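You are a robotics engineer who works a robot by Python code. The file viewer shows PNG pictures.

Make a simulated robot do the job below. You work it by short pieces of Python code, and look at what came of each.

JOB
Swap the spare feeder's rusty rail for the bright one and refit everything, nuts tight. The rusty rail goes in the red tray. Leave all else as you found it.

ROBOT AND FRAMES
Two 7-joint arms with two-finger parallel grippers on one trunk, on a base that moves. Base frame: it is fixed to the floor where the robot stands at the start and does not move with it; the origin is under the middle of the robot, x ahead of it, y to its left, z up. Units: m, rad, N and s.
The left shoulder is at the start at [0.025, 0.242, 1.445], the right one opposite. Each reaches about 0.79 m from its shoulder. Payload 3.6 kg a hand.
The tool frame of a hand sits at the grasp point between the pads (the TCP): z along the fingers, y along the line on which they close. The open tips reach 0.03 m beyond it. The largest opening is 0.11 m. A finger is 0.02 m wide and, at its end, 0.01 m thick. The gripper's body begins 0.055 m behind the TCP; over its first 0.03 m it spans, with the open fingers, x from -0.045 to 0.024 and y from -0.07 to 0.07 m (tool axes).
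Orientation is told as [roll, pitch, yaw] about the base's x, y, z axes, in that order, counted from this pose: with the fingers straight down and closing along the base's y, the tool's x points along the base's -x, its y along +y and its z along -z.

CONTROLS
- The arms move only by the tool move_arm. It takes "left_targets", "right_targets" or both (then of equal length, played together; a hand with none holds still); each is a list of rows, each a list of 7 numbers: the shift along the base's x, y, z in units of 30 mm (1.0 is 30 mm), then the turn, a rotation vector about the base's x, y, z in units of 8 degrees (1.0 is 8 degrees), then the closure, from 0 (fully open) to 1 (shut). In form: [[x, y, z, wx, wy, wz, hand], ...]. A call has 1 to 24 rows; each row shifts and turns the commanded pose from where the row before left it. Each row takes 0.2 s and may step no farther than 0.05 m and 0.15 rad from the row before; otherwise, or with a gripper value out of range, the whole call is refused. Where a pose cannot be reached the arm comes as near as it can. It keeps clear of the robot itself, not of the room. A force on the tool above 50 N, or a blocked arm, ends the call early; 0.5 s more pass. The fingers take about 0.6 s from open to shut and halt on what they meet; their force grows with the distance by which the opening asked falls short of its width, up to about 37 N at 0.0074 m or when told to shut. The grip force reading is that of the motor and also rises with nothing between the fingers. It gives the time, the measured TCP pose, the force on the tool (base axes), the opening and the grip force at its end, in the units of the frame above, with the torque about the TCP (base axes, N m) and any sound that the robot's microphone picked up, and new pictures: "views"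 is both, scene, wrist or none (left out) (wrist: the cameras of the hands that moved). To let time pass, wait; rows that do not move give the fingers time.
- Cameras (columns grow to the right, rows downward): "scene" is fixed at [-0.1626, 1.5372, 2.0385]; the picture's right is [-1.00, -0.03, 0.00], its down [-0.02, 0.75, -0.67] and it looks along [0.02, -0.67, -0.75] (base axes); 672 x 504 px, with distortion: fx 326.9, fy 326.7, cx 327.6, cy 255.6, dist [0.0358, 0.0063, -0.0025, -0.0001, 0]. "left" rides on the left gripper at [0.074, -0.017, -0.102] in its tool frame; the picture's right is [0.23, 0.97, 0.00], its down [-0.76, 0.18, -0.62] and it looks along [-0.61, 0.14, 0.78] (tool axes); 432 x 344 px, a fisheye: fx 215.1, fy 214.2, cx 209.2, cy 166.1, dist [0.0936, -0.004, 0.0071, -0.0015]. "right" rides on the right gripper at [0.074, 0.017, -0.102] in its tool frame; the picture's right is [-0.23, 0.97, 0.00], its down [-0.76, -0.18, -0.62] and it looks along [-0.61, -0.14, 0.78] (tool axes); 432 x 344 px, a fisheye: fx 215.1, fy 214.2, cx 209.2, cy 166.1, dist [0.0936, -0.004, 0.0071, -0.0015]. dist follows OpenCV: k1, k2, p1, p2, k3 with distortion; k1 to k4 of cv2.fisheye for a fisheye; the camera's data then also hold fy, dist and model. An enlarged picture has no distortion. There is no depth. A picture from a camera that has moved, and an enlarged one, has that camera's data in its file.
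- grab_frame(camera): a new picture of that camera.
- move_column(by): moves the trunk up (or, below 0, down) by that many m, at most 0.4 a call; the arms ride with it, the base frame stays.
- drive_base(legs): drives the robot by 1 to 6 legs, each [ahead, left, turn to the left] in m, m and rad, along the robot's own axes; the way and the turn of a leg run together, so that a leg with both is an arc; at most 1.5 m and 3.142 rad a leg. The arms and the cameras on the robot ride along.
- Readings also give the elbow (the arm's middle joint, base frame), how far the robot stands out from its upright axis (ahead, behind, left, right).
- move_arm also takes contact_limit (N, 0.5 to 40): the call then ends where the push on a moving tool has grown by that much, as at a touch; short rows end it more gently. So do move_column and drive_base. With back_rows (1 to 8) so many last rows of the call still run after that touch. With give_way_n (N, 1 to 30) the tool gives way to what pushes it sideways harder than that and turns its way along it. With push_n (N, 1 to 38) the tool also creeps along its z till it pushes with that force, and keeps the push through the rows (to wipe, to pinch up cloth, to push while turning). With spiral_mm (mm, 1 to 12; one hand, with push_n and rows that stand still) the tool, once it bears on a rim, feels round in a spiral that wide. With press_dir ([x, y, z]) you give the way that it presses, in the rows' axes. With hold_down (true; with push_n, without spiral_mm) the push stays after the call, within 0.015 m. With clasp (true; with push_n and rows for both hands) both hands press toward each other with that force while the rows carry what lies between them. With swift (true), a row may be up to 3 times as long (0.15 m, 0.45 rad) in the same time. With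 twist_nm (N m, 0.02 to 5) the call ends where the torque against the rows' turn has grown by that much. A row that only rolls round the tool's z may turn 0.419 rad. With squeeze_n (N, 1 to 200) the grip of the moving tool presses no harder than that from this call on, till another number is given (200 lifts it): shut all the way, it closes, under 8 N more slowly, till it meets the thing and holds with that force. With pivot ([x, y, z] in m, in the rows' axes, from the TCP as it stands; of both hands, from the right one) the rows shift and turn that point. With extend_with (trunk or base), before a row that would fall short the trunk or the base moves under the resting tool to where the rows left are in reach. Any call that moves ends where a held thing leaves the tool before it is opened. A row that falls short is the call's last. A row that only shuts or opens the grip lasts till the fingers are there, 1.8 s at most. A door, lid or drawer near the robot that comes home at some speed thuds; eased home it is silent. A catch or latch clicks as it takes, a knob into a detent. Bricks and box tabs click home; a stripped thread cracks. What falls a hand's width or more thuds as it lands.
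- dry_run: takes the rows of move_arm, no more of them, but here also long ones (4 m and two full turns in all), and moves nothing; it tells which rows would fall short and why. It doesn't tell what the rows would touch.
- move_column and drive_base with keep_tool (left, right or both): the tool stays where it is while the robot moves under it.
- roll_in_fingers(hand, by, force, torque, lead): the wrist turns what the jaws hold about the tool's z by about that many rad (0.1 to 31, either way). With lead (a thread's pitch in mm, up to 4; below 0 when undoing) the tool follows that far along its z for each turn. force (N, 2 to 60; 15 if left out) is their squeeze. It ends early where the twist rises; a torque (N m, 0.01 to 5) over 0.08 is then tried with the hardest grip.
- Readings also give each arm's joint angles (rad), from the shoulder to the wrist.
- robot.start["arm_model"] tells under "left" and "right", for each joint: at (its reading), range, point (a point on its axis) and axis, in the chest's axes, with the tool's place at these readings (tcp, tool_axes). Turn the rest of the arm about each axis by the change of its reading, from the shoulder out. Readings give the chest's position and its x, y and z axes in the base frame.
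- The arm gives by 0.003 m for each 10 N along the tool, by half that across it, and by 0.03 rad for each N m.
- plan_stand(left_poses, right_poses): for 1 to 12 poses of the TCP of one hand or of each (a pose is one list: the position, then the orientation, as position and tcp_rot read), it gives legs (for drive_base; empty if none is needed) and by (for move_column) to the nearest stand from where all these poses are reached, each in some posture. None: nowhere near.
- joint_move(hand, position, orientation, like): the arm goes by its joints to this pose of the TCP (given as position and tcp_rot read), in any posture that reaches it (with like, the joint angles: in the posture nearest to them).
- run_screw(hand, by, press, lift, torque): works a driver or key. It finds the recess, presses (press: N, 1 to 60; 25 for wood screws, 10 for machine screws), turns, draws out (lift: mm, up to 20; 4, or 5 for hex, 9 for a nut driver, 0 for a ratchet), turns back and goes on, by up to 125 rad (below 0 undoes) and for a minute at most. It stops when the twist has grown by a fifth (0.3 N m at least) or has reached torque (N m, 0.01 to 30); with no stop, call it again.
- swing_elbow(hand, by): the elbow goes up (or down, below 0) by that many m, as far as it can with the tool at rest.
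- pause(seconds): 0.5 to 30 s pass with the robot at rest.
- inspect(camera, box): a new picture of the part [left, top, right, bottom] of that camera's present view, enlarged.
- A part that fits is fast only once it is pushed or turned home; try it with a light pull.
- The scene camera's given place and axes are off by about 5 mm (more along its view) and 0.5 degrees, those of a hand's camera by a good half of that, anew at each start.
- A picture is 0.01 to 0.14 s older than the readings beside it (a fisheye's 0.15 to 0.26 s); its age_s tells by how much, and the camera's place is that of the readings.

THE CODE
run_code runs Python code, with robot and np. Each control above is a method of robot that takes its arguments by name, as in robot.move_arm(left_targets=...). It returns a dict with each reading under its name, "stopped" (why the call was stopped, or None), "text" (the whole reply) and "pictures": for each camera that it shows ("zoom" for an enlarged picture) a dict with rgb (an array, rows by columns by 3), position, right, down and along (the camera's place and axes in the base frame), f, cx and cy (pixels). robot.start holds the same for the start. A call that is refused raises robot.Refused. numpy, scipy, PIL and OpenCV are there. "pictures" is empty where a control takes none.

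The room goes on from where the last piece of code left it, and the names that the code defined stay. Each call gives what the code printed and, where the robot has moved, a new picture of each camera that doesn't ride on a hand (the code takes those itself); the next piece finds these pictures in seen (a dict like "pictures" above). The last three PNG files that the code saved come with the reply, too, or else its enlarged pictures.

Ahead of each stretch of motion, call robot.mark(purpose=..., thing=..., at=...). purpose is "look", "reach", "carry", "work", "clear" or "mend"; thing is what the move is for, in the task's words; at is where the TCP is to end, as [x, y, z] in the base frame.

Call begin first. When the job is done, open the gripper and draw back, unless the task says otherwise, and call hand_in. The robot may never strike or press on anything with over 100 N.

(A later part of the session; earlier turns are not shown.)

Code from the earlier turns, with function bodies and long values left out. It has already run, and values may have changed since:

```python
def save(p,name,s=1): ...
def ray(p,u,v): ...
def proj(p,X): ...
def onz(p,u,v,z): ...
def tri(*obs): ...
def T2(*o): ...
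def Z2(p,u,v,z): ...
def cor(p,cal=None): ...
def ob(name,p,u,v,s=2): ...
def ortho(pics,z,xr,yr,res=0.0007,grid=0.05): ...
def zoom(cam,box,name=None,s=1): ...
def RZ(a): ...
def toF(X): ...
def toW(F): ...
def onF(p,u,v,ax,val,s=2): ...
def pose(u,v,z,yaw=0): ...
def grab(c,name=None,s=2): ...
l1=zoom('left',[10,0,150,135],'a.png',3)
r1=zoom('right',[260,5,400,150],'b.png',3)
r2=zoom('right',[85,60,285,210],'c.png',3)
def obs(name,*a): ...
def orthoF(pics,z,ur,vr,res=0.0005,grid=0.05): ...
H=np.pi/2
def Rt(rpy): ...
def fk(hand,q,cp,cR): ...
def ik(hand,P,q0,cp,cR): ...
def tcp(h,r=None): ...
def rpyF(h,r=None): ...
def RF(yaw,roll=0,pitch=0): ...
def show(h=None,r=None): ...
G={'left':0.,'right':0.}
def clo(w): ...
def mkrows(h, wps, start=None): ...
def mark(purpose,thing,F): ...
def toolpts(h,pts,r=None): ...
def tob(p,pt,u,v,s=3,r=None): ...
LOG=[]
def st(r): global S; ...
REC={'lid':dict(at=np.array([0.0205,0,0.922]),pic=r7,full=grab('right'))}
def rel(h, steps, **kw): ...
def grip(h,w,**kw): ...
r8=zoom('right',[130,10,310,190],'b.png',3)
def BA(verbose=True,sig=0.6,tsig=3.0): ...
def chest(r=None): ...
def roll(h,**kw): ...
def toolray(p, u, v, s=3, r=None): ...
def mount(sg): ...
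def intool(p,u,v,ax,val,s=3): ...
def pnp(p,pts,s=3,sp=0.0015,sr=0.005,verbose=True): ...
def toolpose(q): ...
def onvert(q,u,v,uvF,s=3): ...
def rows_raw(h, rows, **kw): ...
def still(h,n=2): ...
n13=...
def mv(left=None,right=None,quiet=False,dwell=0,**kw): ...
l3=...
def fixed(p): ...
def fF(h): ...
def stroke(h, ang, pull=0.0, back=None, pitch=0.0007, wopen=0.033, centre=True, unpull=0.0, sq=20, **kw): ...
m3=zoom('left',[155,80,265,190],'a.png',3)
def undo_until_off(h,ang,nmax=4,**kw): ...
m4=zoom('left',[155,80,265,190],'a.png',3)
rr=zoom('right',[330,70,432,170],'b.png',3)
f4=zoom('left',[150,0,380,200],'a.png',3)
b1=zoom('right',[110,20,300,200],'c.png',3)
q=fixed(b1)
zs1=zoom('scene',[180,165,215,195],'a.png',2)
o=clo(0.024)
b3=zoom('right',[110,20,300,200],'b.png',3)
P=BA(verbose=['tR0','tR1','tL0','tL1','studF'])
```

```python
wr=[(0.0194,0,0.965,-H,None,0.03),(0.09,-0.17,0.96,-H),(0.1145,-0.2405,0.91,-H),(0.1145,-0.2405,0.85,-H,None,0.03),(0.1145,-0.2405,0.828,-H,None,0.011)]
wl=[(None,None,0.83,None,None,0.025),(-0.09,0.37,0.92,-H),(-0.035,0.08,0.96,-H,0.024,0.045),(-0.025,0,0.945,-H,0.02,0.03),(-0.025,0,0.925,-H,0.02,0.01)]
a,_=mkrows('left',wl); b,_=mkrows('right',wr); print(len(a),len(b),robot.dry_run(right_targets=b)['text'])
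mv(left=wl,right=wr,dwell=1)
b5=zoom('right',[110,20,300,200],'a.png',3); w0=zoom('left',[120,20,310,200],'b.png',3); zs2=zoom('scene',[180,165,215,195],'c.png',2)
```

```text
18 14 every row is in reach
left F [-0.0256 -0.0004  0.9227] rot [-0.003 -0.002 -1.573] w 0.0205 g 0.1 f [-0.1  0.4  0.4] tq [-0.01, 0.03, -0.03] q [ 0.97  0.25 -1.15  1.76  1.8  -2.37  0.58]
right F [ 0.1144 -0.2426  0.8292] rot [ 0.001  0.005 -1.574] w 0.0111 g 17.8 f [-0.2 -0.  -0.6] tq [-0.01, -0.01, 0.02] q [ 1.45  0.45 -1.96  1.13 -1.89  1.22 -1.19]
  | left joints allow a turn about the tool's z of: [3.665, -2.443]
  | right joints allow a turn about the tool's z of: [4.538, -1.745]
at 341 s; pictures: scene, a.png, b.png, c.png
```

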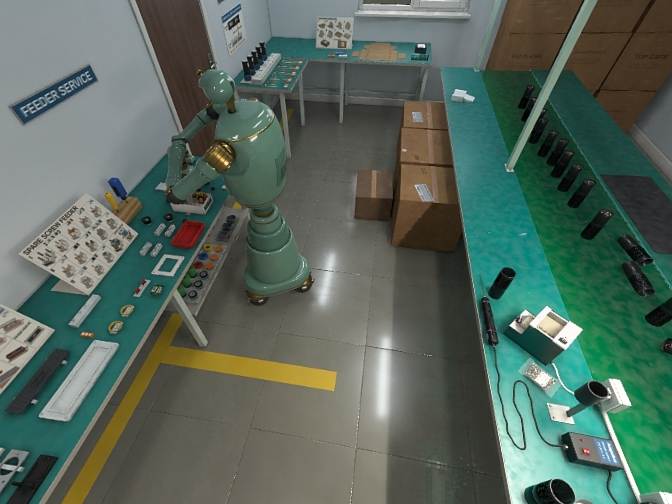

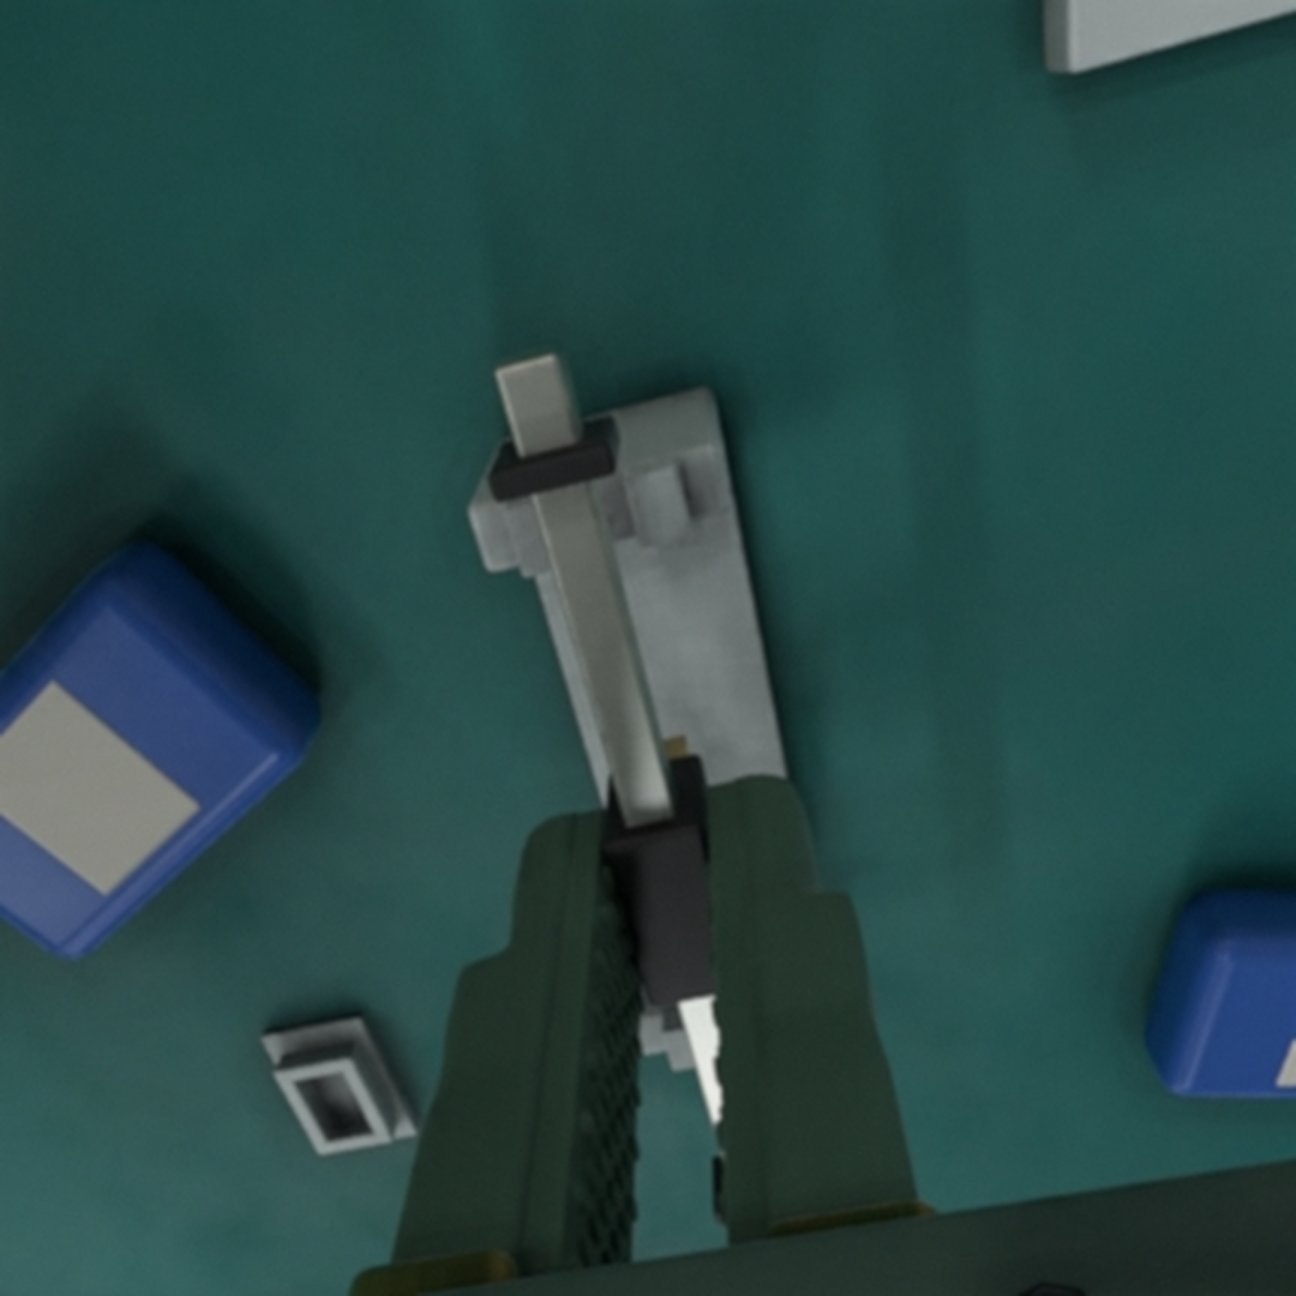

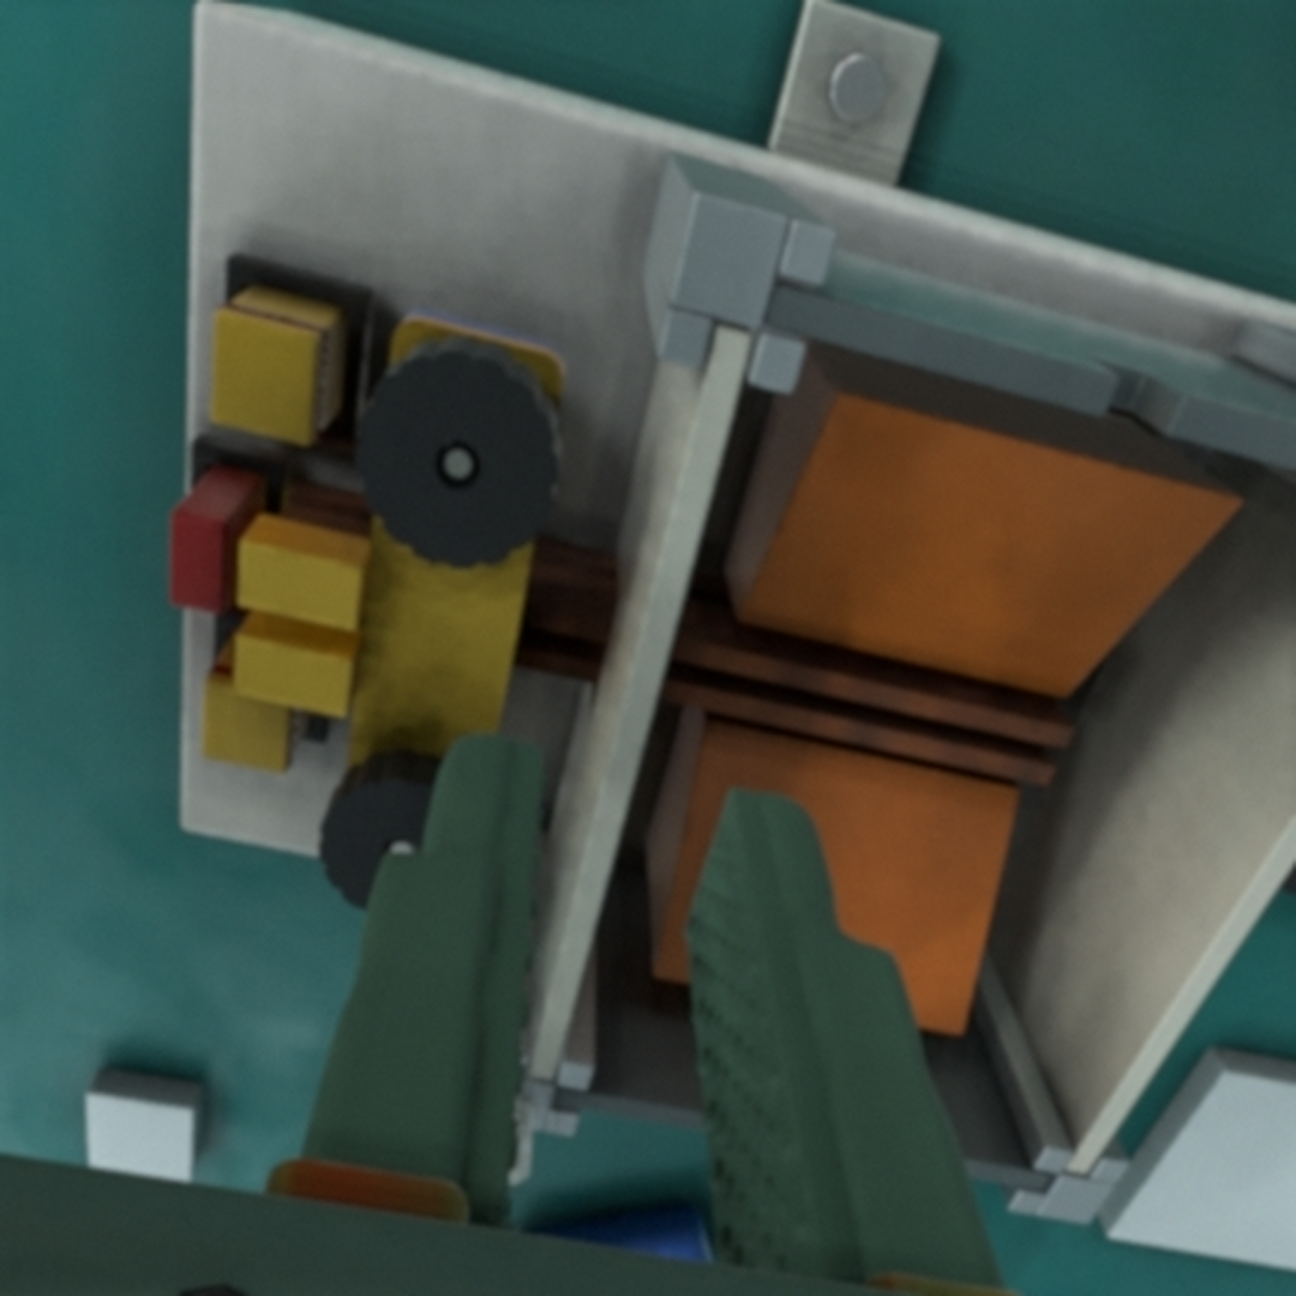

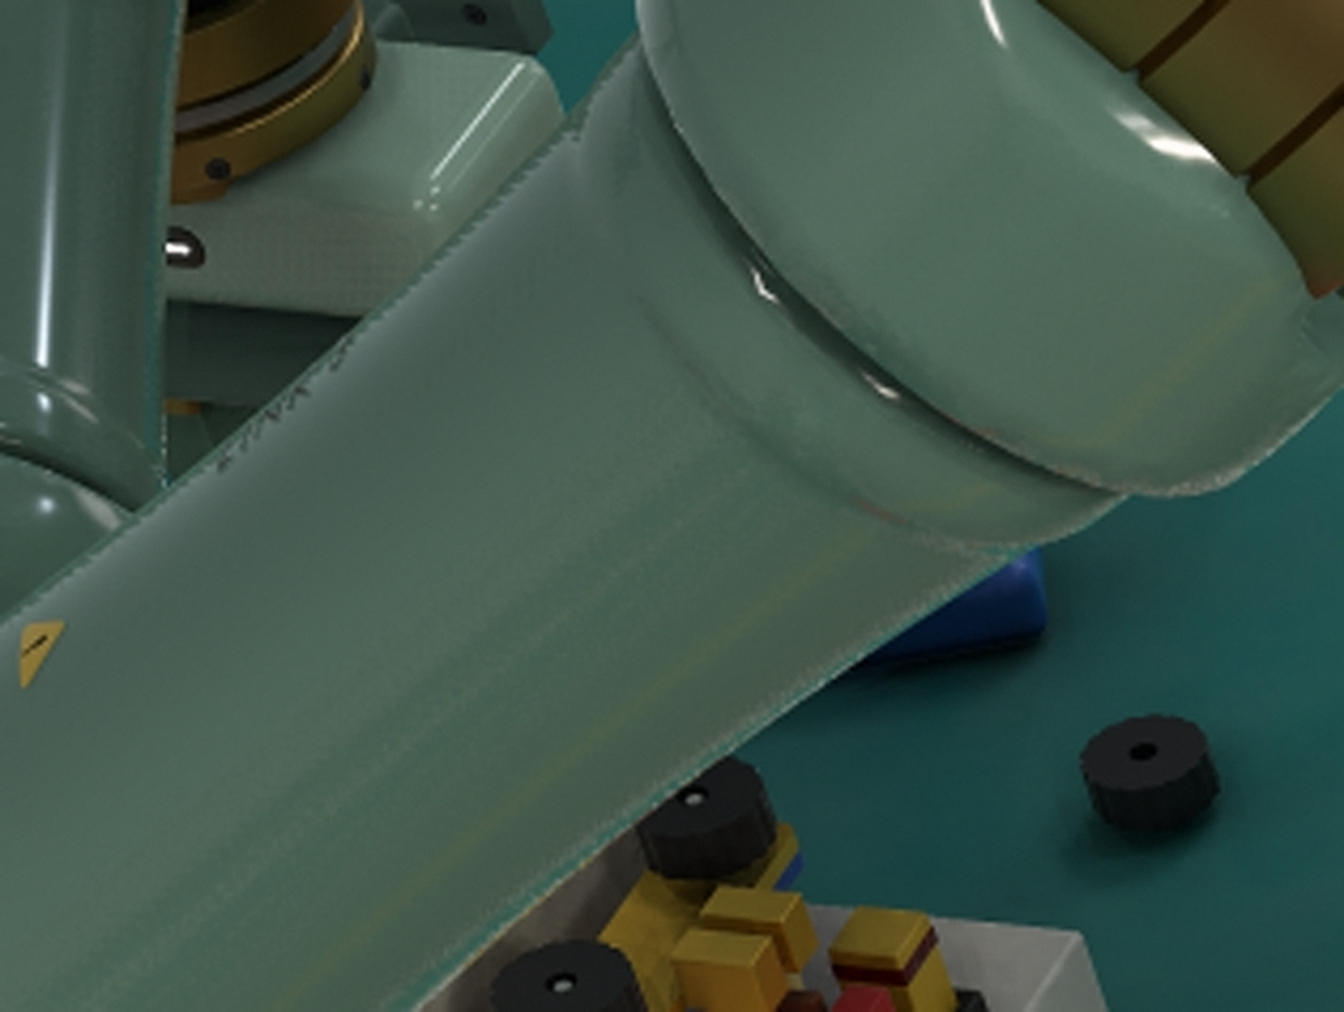

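```python
zt=tcp('right')[0][2]
for nm,a,z in [('up u-v+',(469,509),0.785),('up u-v-',(487,571),0.785),('up u+v+',(716,444),0.785),('up u+v-',(731,500),0.785),('foot',(708,388),0.75),('tooth',(628,478),0.789),('tooth',(642,543),0.789),('tooth o',(677,466),0.789),('tooth2 o',(503,510),0.789),('tooth2 o',(522,576),0.789),('far tooth o',(671,1071),0.789),('far up',(644,1055),0.785),
 ('shaft end a',(497,371),zt-0.022),('shaft end b',(553,355),zt-0.022),('shaft a',(626,826),zt-0.022),('shaft b',(672,816),zt-0.022),('fb0',(1072,72),0.76),('bl2',(55,683),0.767)]:
    print(nm,onF(b5,*a,2,z,3))
print(toF(P['fb0']),toF(P['bl2']))
q=pnp(w0,[('sL',458,463),('tabL',858,88),('bt',181,829),('bt2',197,3)]); print(toolpose(q))
for nm,a,z in [('wall',(716,324),0.88),('wall',(749,331),0.88),('wall',(534,1075),0.88),('wall',(555,1079),0.88),('ramp L',(838,394),0.86),('ramp L',(739,621),0.835),('ramp R',(706,724),0.835)]: print(nm,onF(q,*a,2,z,3))
```

```text
up u-v+ [ 0.1001 -0.1983  0.785 ]
up u-v- [ 0.0999 -0.2053  0.785 ]
up u+v+ [ 0.1291 -0.198   0.785 ]
up u+v- [ 0.1295 -0.2042  0.785 ]
foot [ 0.1288 -0.1987  0.75  ]
tooth [ 0.119  -0.1983  0.789 ]
tooth [ 0.1189 -0.2053  0.789 ]
tooth o [ 0.1246 -0.1984  0.789 ]
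tooth2 o [ 0.1046 -0.1984  0.789 ]
tooth2 o [ 0.1045 -0.2057  0.789 ]
far tooth o [ 0.1041 -0.2815  0.789 ]
far up [ 0.1    -0.2806  0.785 ]
shaft end a [ 0.1113 -0.1827  0.8072]
shaft end b [ 0.1167 -0.1826  0.8072]
shaft a [ 0.111  -0.2303  0.8072]
shaft b [ 0.1165 -0.2302  0.8072]
fb0 [ 0.1749 -0.1754  0.76  ]
bl2 [ 0.0322 -0.2109  0.767 ]
[ 0.1767 -0.1758  0.7596] [ 0.034  -0.2112  0.7674]
pnp res [0.6 0.7 0.8 1.1] d [ 3.3 -2.4 -0.1  0.5  0.3 -1.4]
(array([-0.0262, -0.0007,  0.9247]), array([-0.0051,  0.0005, -1.5751]))
wall [-0.0278  0.0519  0.88  ]
wall [-0.0244  0.052   0.88  ]
wall [-0.027  -0.0503  0.88  ]
wall [-0.0238 -0.0503  0.88  ]
ramp L [-0.0094  0.0457  0.86  ]
ramp L [-0.0084  0.0089  0.835 ]
ramp R [-0.0088 -0.0084  0.835 ]
at 341 s; pictures: none, as the robot has not moved
```

```python
rows_raw('right',[(0.0007,0.002,-0.006,0,0,0,1)]+[(0,0,-0.004,0,0,0,1)]*4,contact_limit=3)
b6=zoom('right',[110,20,300,200],'a.png',3)
mark('reach','front wall',[-0.0257,0,0.895])
o=clo(0.015)
rows_raw('left',[(0.0005,0.0007,-0.012,0.004,0,0.004,o),(0,0,-0.011,0,0,0,o),(0,0,-0.006,0,0,0,o),(0,0,0,0,0,0,o)])
w1=zoom('left',[120,20,310,200],'b.png',3)
```

```text
right F [ 0.1168 -0.2392  0.8152] rot [ 0.001  0.005 -1.574] w 0.0111 g 18.0 f [-0.5  0.1  0.6] tq [-0.01, 0.03, -0.02] q [ 1.42  0.42 -1.96  1.08 -1.88  1.21 -1.21]
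STOPPED stopped in row 5 (right hand): the force on the tool changed by as much as was asked; the commanded pose now lies on the row's line, as far along as the tool got
  | right joints allow a turn about the tool's z of: [4.363, -1.745]
  | stopped in row 5 (right hand): the force on the tool changed by as much as was asked; the commanded pose now lies on the row's line, as far along as the tool got
left F [-0.0272  0.0022  0.8937] rot [-0.001 -0.002 -1.573] w 0.0153 g 0.1 f [ 0.4 -0.6  0.5] tq [0.01, 0.01, 0.01] q [ 0.89  0.24 -1.13  1.72  1.67 -2.3   0.48]
  | left joints allow a turn about the tool's z of: [3.491, -2.443]
at 344 s; pictures: scene, a.png, b.png
```

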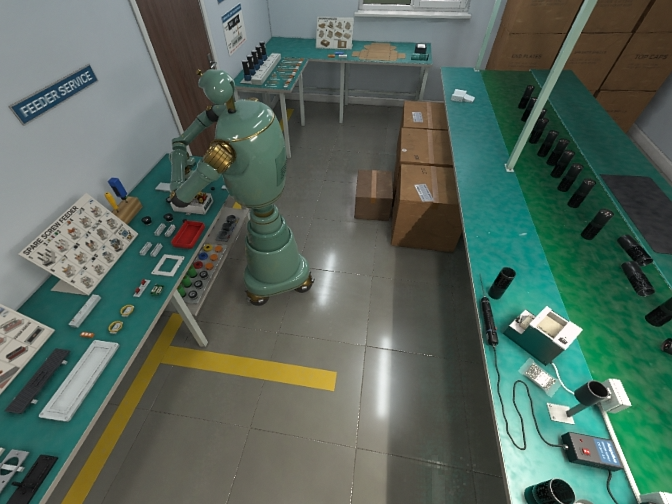

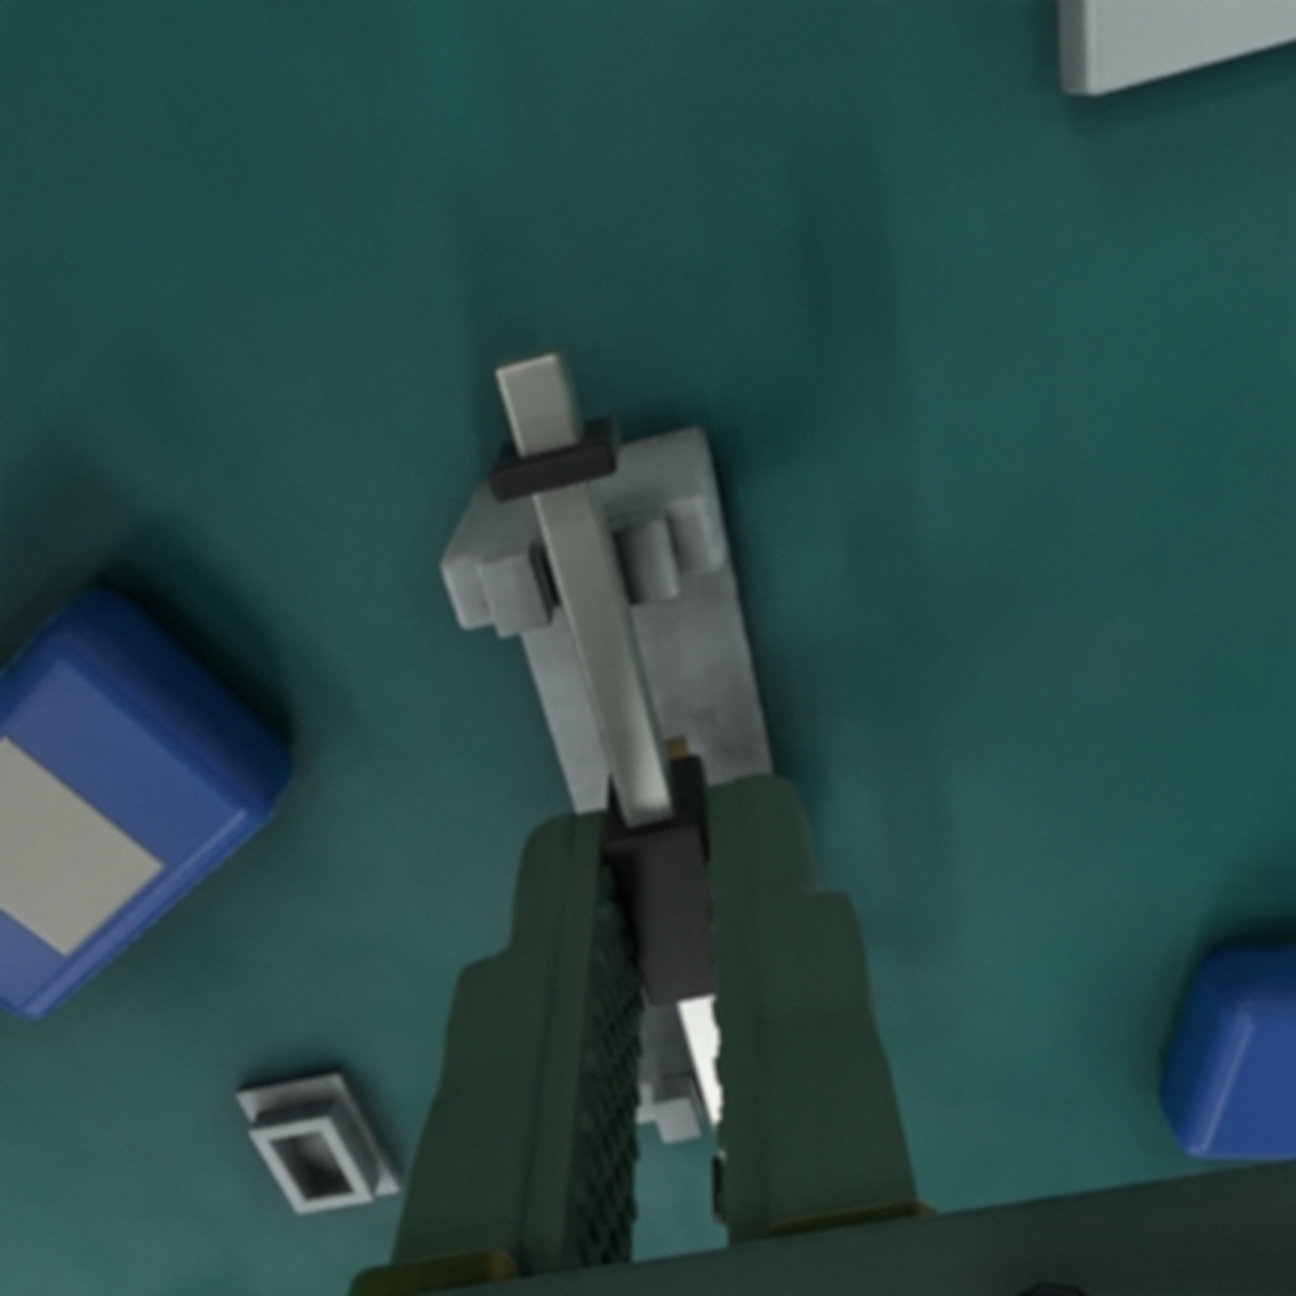

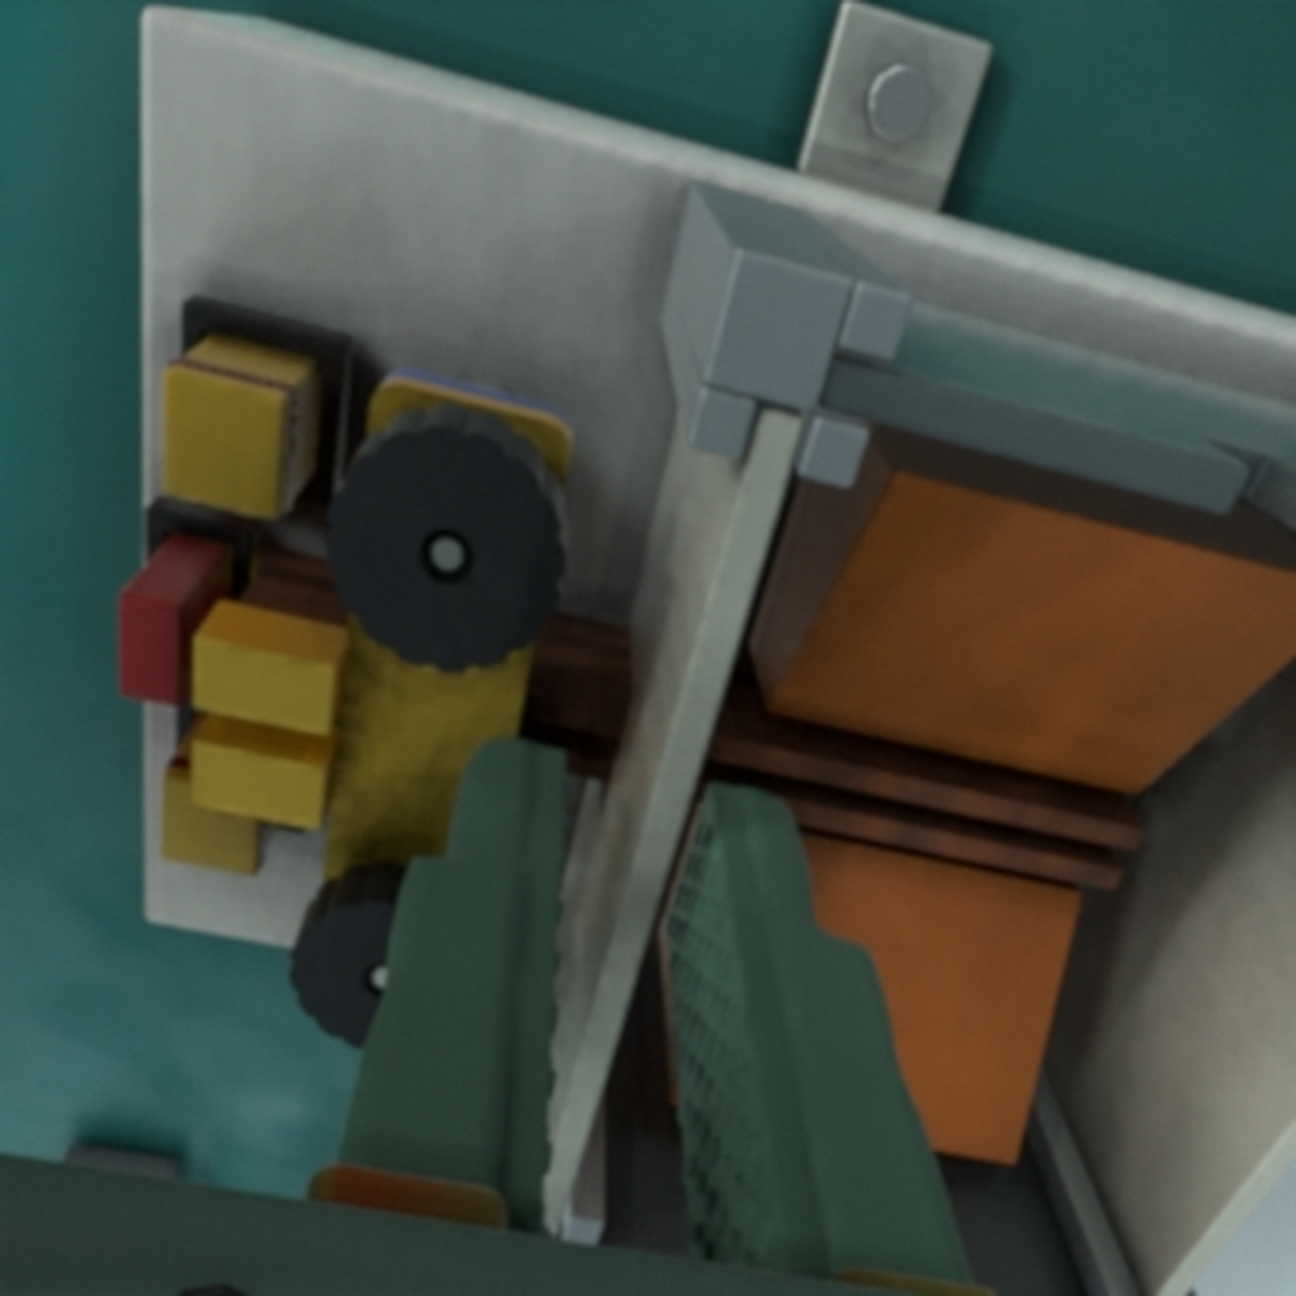

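```python
REC['brush'].update(park=np.array([0.1158,-0.240,0.8150]),parkpic=b6)
mark('clear','brush shaft',[0.1158,-0.24,0.88])
grip('right',0.024)
b7=zoom('right',[110,20,300,200],'a.png',3); REC['brush']['parkopen']=b7
q=pnp(w1,[('sL',446,554),('tabL',898,103),('bt',145,919),('bt2',141,6)]); print(toolpose(q))
for a in [(762,408),(802,415),(590,950),(638,962),(553,1180)]: print(onF(q,*a,2,0.88,3),intool(w1,*a,2,0.0145))
print('nut in left tool',intool(m3,668,718,2,0.0185),intool(m4,667,738,2,0.017))
```

```text
right F [ 0.1172 -0.2389  0.8148] rot [ 0.     0.004 -1.57 ] w 0.0239 g 0.0 f [ 0.5 -0.   1.3] tq [-0.02, 0.02, -0.01] q [ 1.42  0.42 -1.96  1.07 -1.88  1.21 -1.22]
  | right joints allow a turn about the tool's z of: [4.363, -1.745]
pnp res [0.6 0.5 0.6 0.9] d [ 0.7 -0.8 -0.5 -0.9  0.2  0.1]
(array([-0.028 ,  0.0006,  0.894 ]), array([-0.0042, -0.0019, -1.5742]))
[-0.0275  0.0519  0.88  ] [0.0512 0.0004 0.0145]
[-0.0241  0.0521  0.88  ] [0.0515 0.0039 0.0145]
[-0.0296 -0.0044  0.88  ] [-0.0052 -0.0015  0.0145]
[-0.024  -0.0048  0.88  ] [-0.0056  0.0041  0.0145]
[-0.0265 -0.0405  0.88  ] [-0.0414  0.0018  0.0145]
nut in left tool [0.0003 0.0005 0.0185] [-0.0001  0.0006  0.017 ]
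at 345 s; pictures: scene, a.png
```

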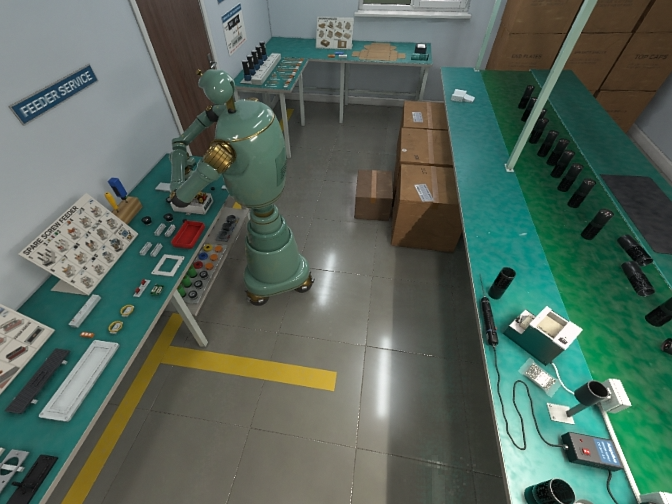

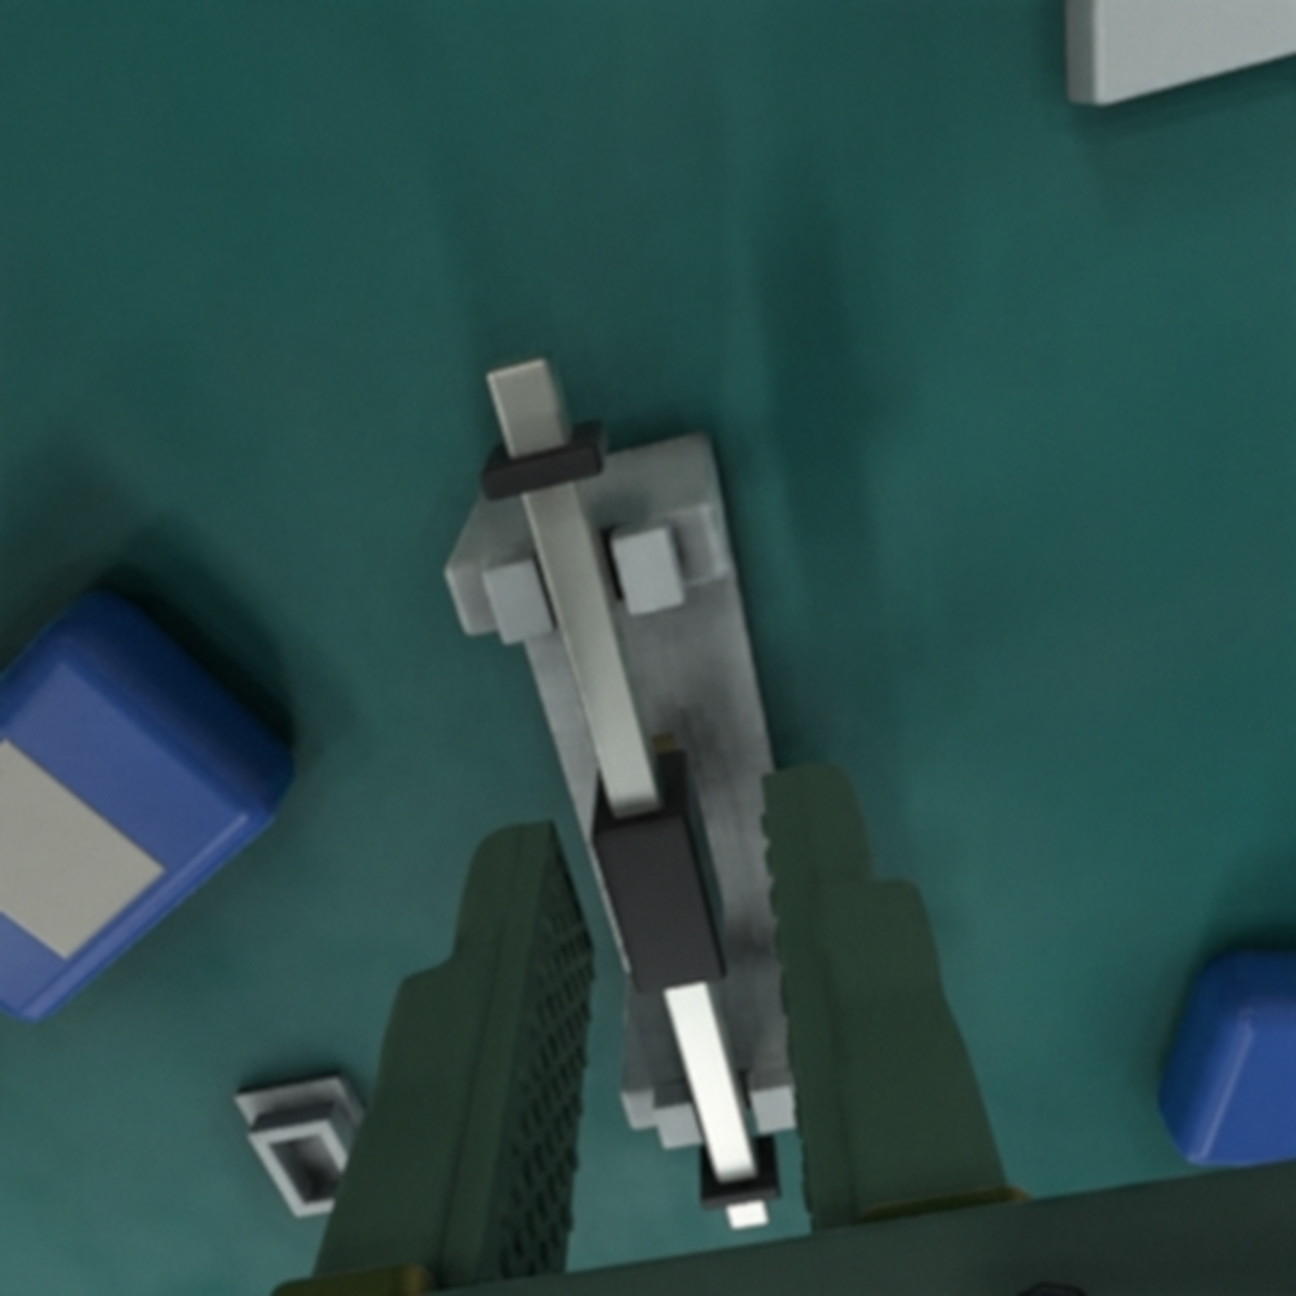

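```python
for a in [(957,697),(1031,697),(925,560),(1082,860),(1095,940),(1210,1290),(731,495),(790,700)]: print(a,intool(n13,*a,0,0.01))
mv(right=[(None,None,0.87,None,None,0.028),(0.02,-0.24,0.95,-H)])
rows_raw('left',[(0.0014,0,0,0,0,0,G['left']),(0,0,0,0,0,0,G['left']),(0,0,0,0,0,0,1)],squeeze_n=25)
w2=zoom('left',[120,20,310,200],'a.png',3); REC['wall']=dict(pic=w2,S=LOG[-1])
```

```text
(957, 697) [0.01   0.0236 0.0021]
(1031, 697) [0.01   0.0272 0.0007]
(925, 560) [0.01   0.0236 0.0169]
(1082, 860) [ 0.01    0.0273 -0.0139]
(1095, 940) [ 0.01    0.0269 -0.0199]
(1210, 1290) [ 0.01    0.0275 -0.0417]
(731, 495) [0.01   0.0132 0.0298]
(790, 700) [0.01   0.0151 0.005 ]
right F [ 0.0188 -0.2419  0.9517] rot [ 0.004  0.003 -1.568] w 0.0239 g 0.0 f [ 0.2  0.3 -0.9] tq [0.02, 0.02, 0.02] q [ 1.76  0.75 -2.    1.85 -2.02  1.41 -0.88]
  | right joints allow a turn about the tool's z of: [4.363, -2.094]
left F [-0.0252  0.0008  0.8933] rot [-0.005 -0.002 -1.573] w 0.0034 g 22.6 f [-0.3  0.2  0.4] tq [0.02, 0.01, -0.02] q [ 0.89  0.24 -1.13  1.71  1.68 -2.3   0.48]
  | left joints allow a turn about the tool's z of: [3.491, -2.443]
at 348 s; pictures: scene, a.png
```

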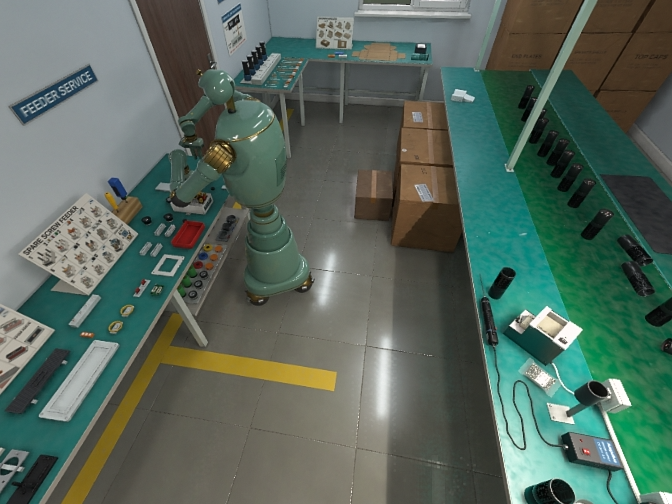

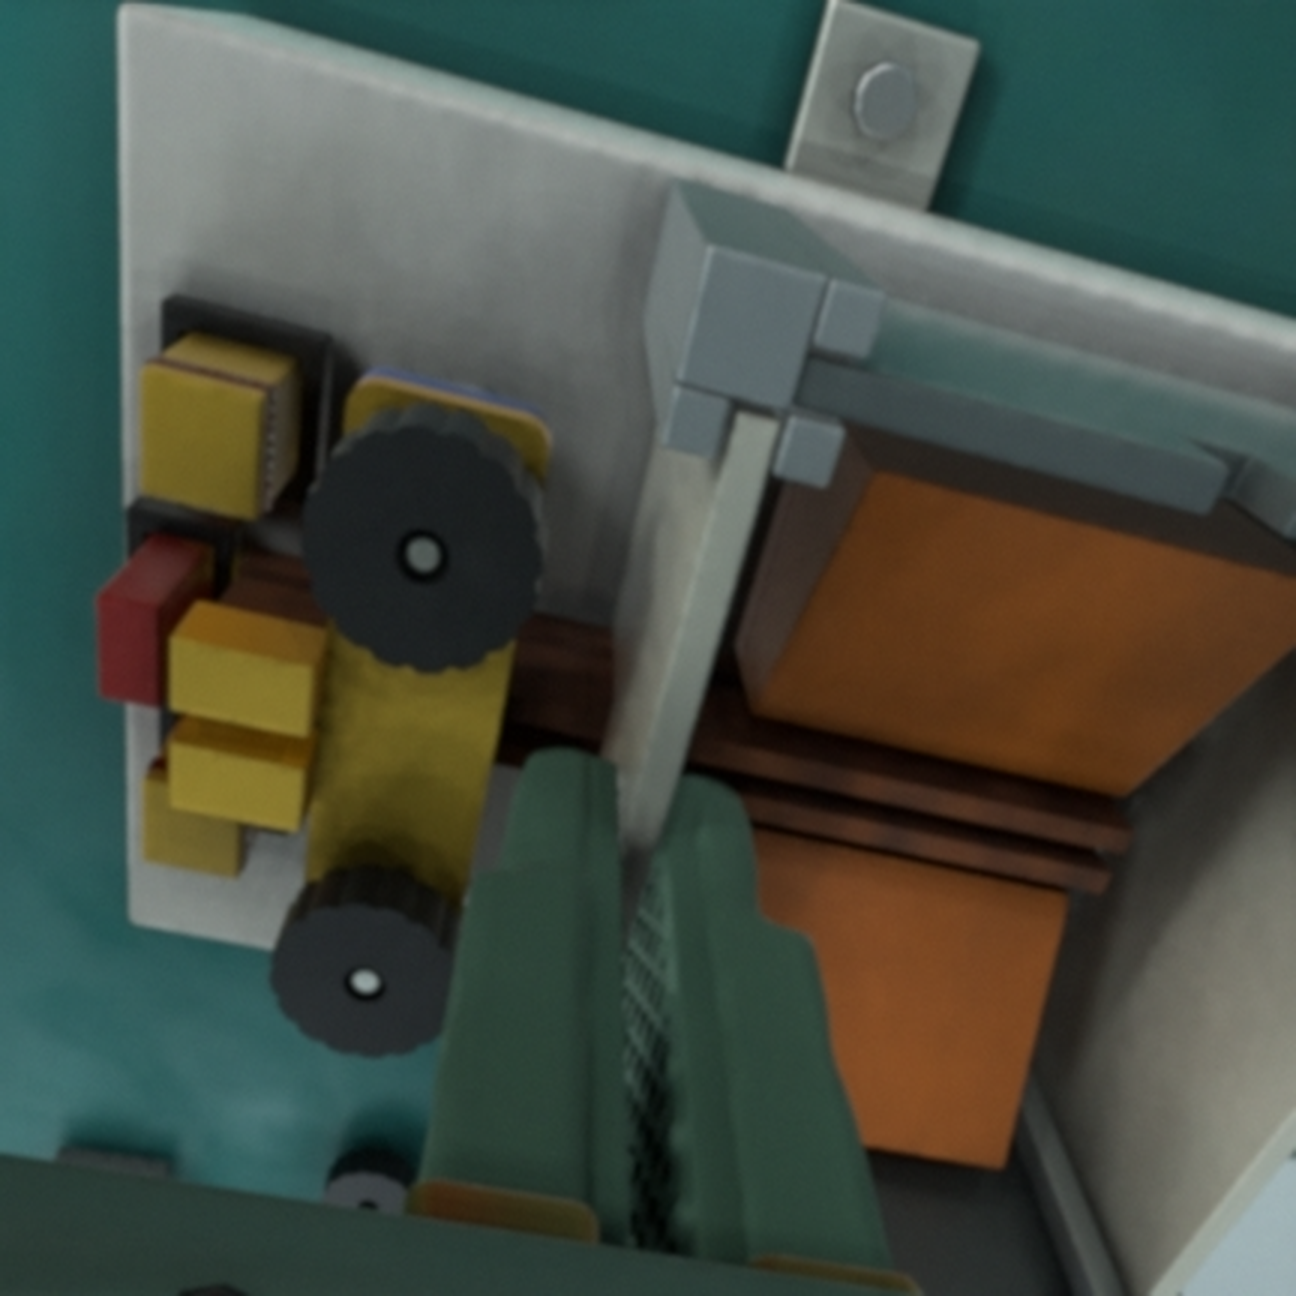

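```python
q=pnp(w2,[('sL',423,554),('sR',365,981),('tabL',886,101),('bt',129,921),('bt2',117,3)]); print(toolpose(q)); REC['wall']['true']=toolpose(q)
mark('carry','front wall',[0.027,0.2337,0.838])
rows_raw('left',[(0,0,0.005,0,0,0,1)]*2+[(0,0,0.01,0,0,0,1)]*7+[(0,0,0.006,0,0,0,1)],contact_limit=8)
w3=zoom('left',[120,20,310,200],'a.png',3); g=grab('right','b.png')
```

```text
pnp res [0.6 0.2 1.  0.8 1.3] d [ 0.2 -0.3 -0.3 -0.2 -1.2  1.4]
(array([-0.0257,  0.0007,  0.893 ]), array([-0.0045, -0.0012, -1.5741]))
left F [-0.0263 -0.0004  0.9796] rot [-0.005 -0.002 -1.573] w 0.0034 g 22.6 f [-0.6  0.2 -0.6] tq [0.0, 0.0, -0.04] q [ 1.14  0.27 -1.19  1.82  2.03 -2.41  0.72]
  | left joints allow a turn about the tool's z of: [3.84, -2.443]
at 352 s; pictures: scene, a.png, b.png
```

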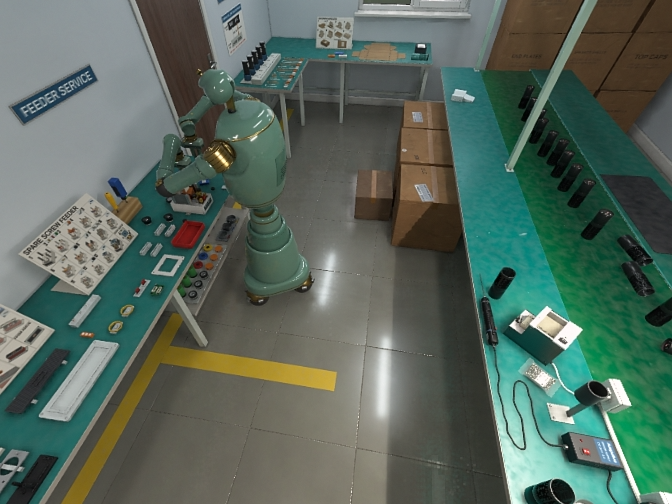

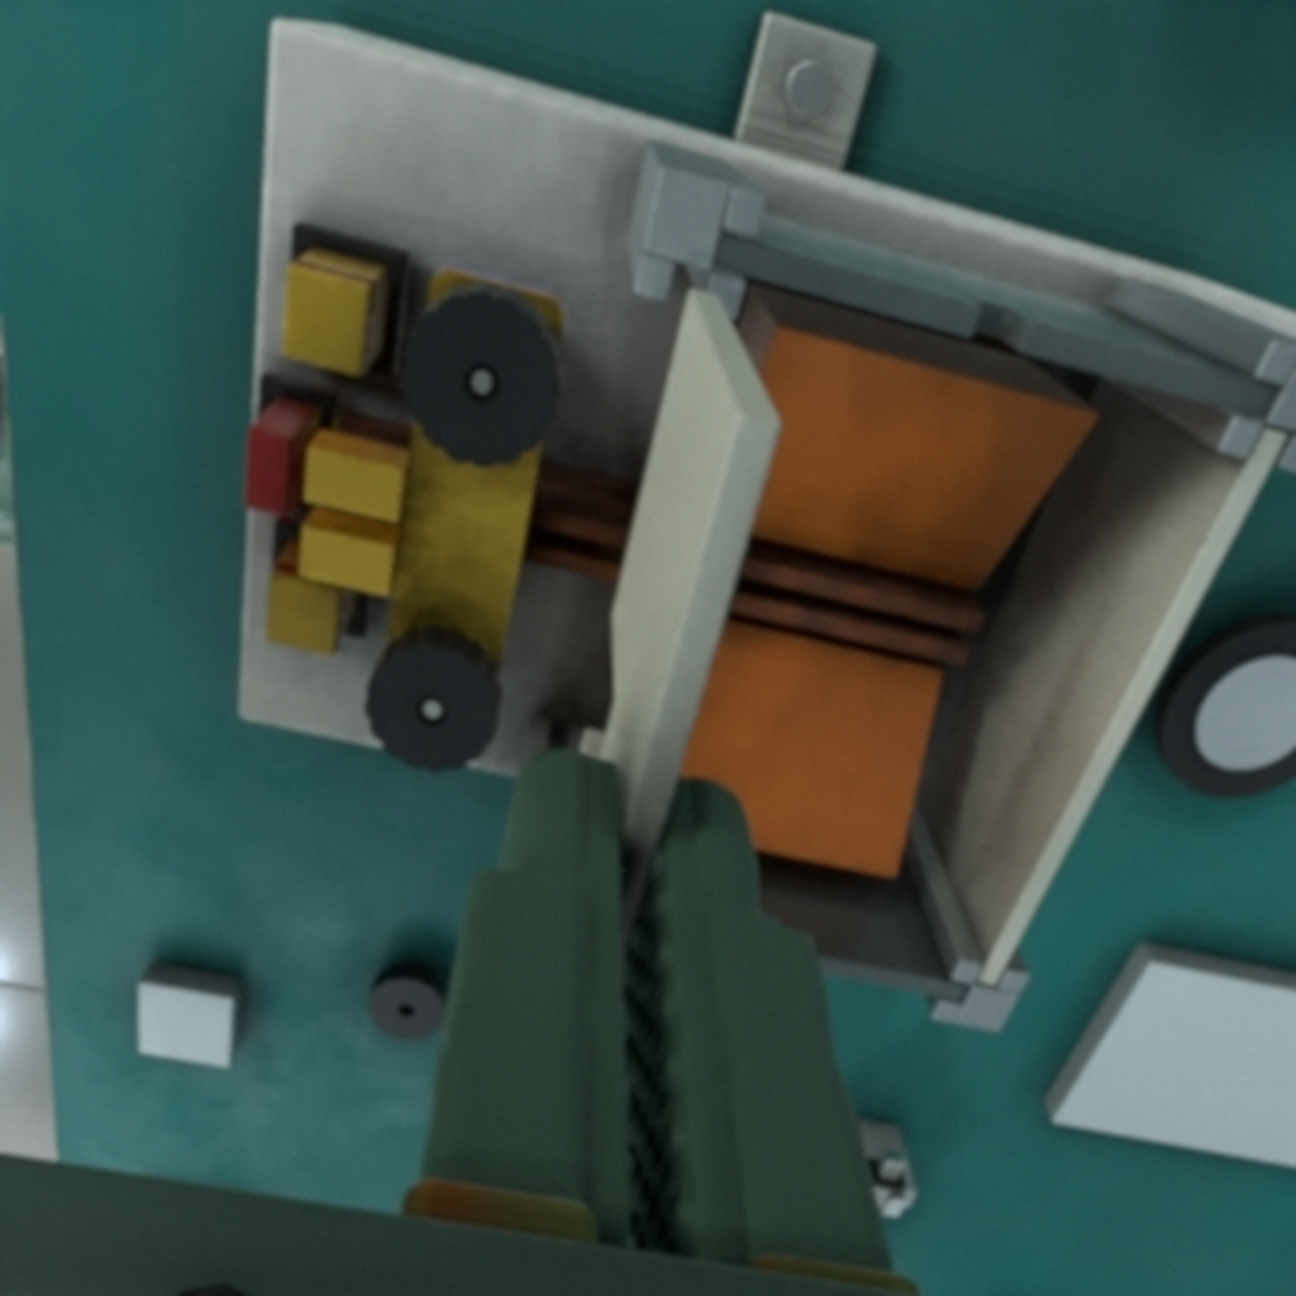

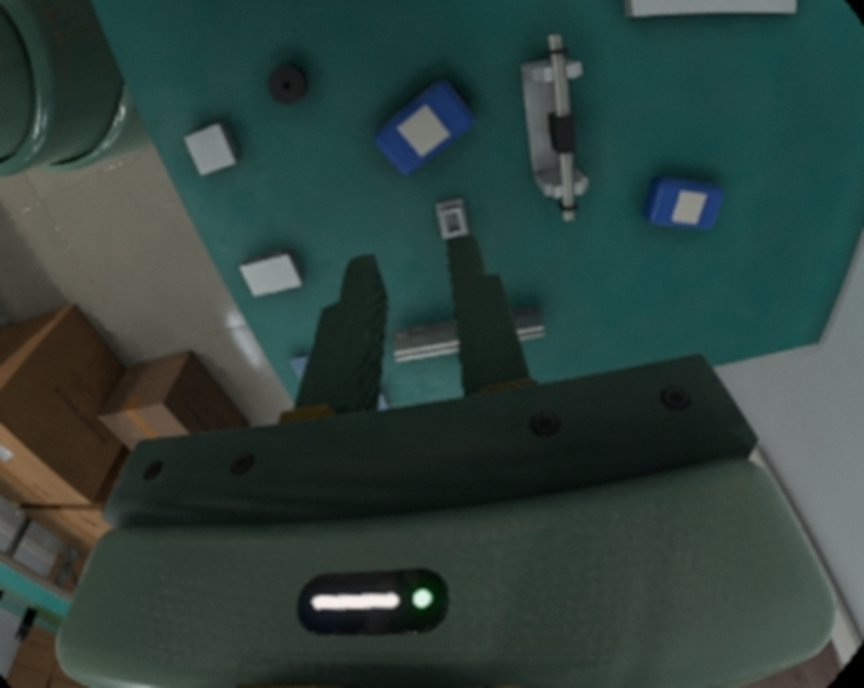

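```python
rb1=zoom('right',[180,130,290,200]); rb2=zoom('right',[80,40,170,160])
print([onF(r1,*a,2,0.77,3) for a in [(1058,701),(1057,722),(1045,739),(1041,760)]])
Y0=np.radians(-101)
wl=[(-0.022,0.06,0.985,-H,None,0.03),(0.015,0.2,0.97,-H),(0.027,0.2337,0.92,-H),(0.027,0.2337,0.872,-H,None,0.016)]
wr=[(0.02,-0.24,0.95,-H),(0.0,-0.22,0.952,-H,None,0.01),(-0.045,-0.07,0.955,Y0,0.034,0.035),(-0.0525,-0.028,0.935,Y0,0.034,0.025),(-0.0525,-0.028,0.905,Y0,0.034,0.015)]
mv(left=wl,right=wr,dwell=1)
w4=zoom('left',[120,20,310,200],'a.png',3); k0=zoom('right',[130,20,310,200],'b.png',3); save(rb1,'c.png',3)
```

```text
[array([0.021, 0.192, 0.77 ]), array([0.027 , 0.1941, 0.77  ]), array([0.0312, 0.1928, 0.77  ]), array([0.0372, 0.1941, 0.77  ])]
left F [0.0307 0.2343 0.8723] rot [ 0.006  0.003 -1.562] w 0.0034 g 23.0 f [-0.3 -0.2 -0.2] tq [-0.03, 0.01, 0.0] q [ 0.65  0.63 -0.66  1.7   1.59 -2.19 -0.18]
right F [-0.0525 -0.0292  0.9   ] rot [-0.002  0.004 -1.764] w 0.034 g 0.0 f [-0.5  0.   0. ] tq [0.02, -0.02, -0.01] q [ 1.54  0.18 -1.91  1.75 -2.19  1.47 -0.18]
  | left joints allow a turn about the tool's z of: [2.793, -3.142]
  | right joints allow a turn about the tool's z of: [3.665, -2.967]
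at 355 s; pictures: scene, a.png, b.png, c.png
```

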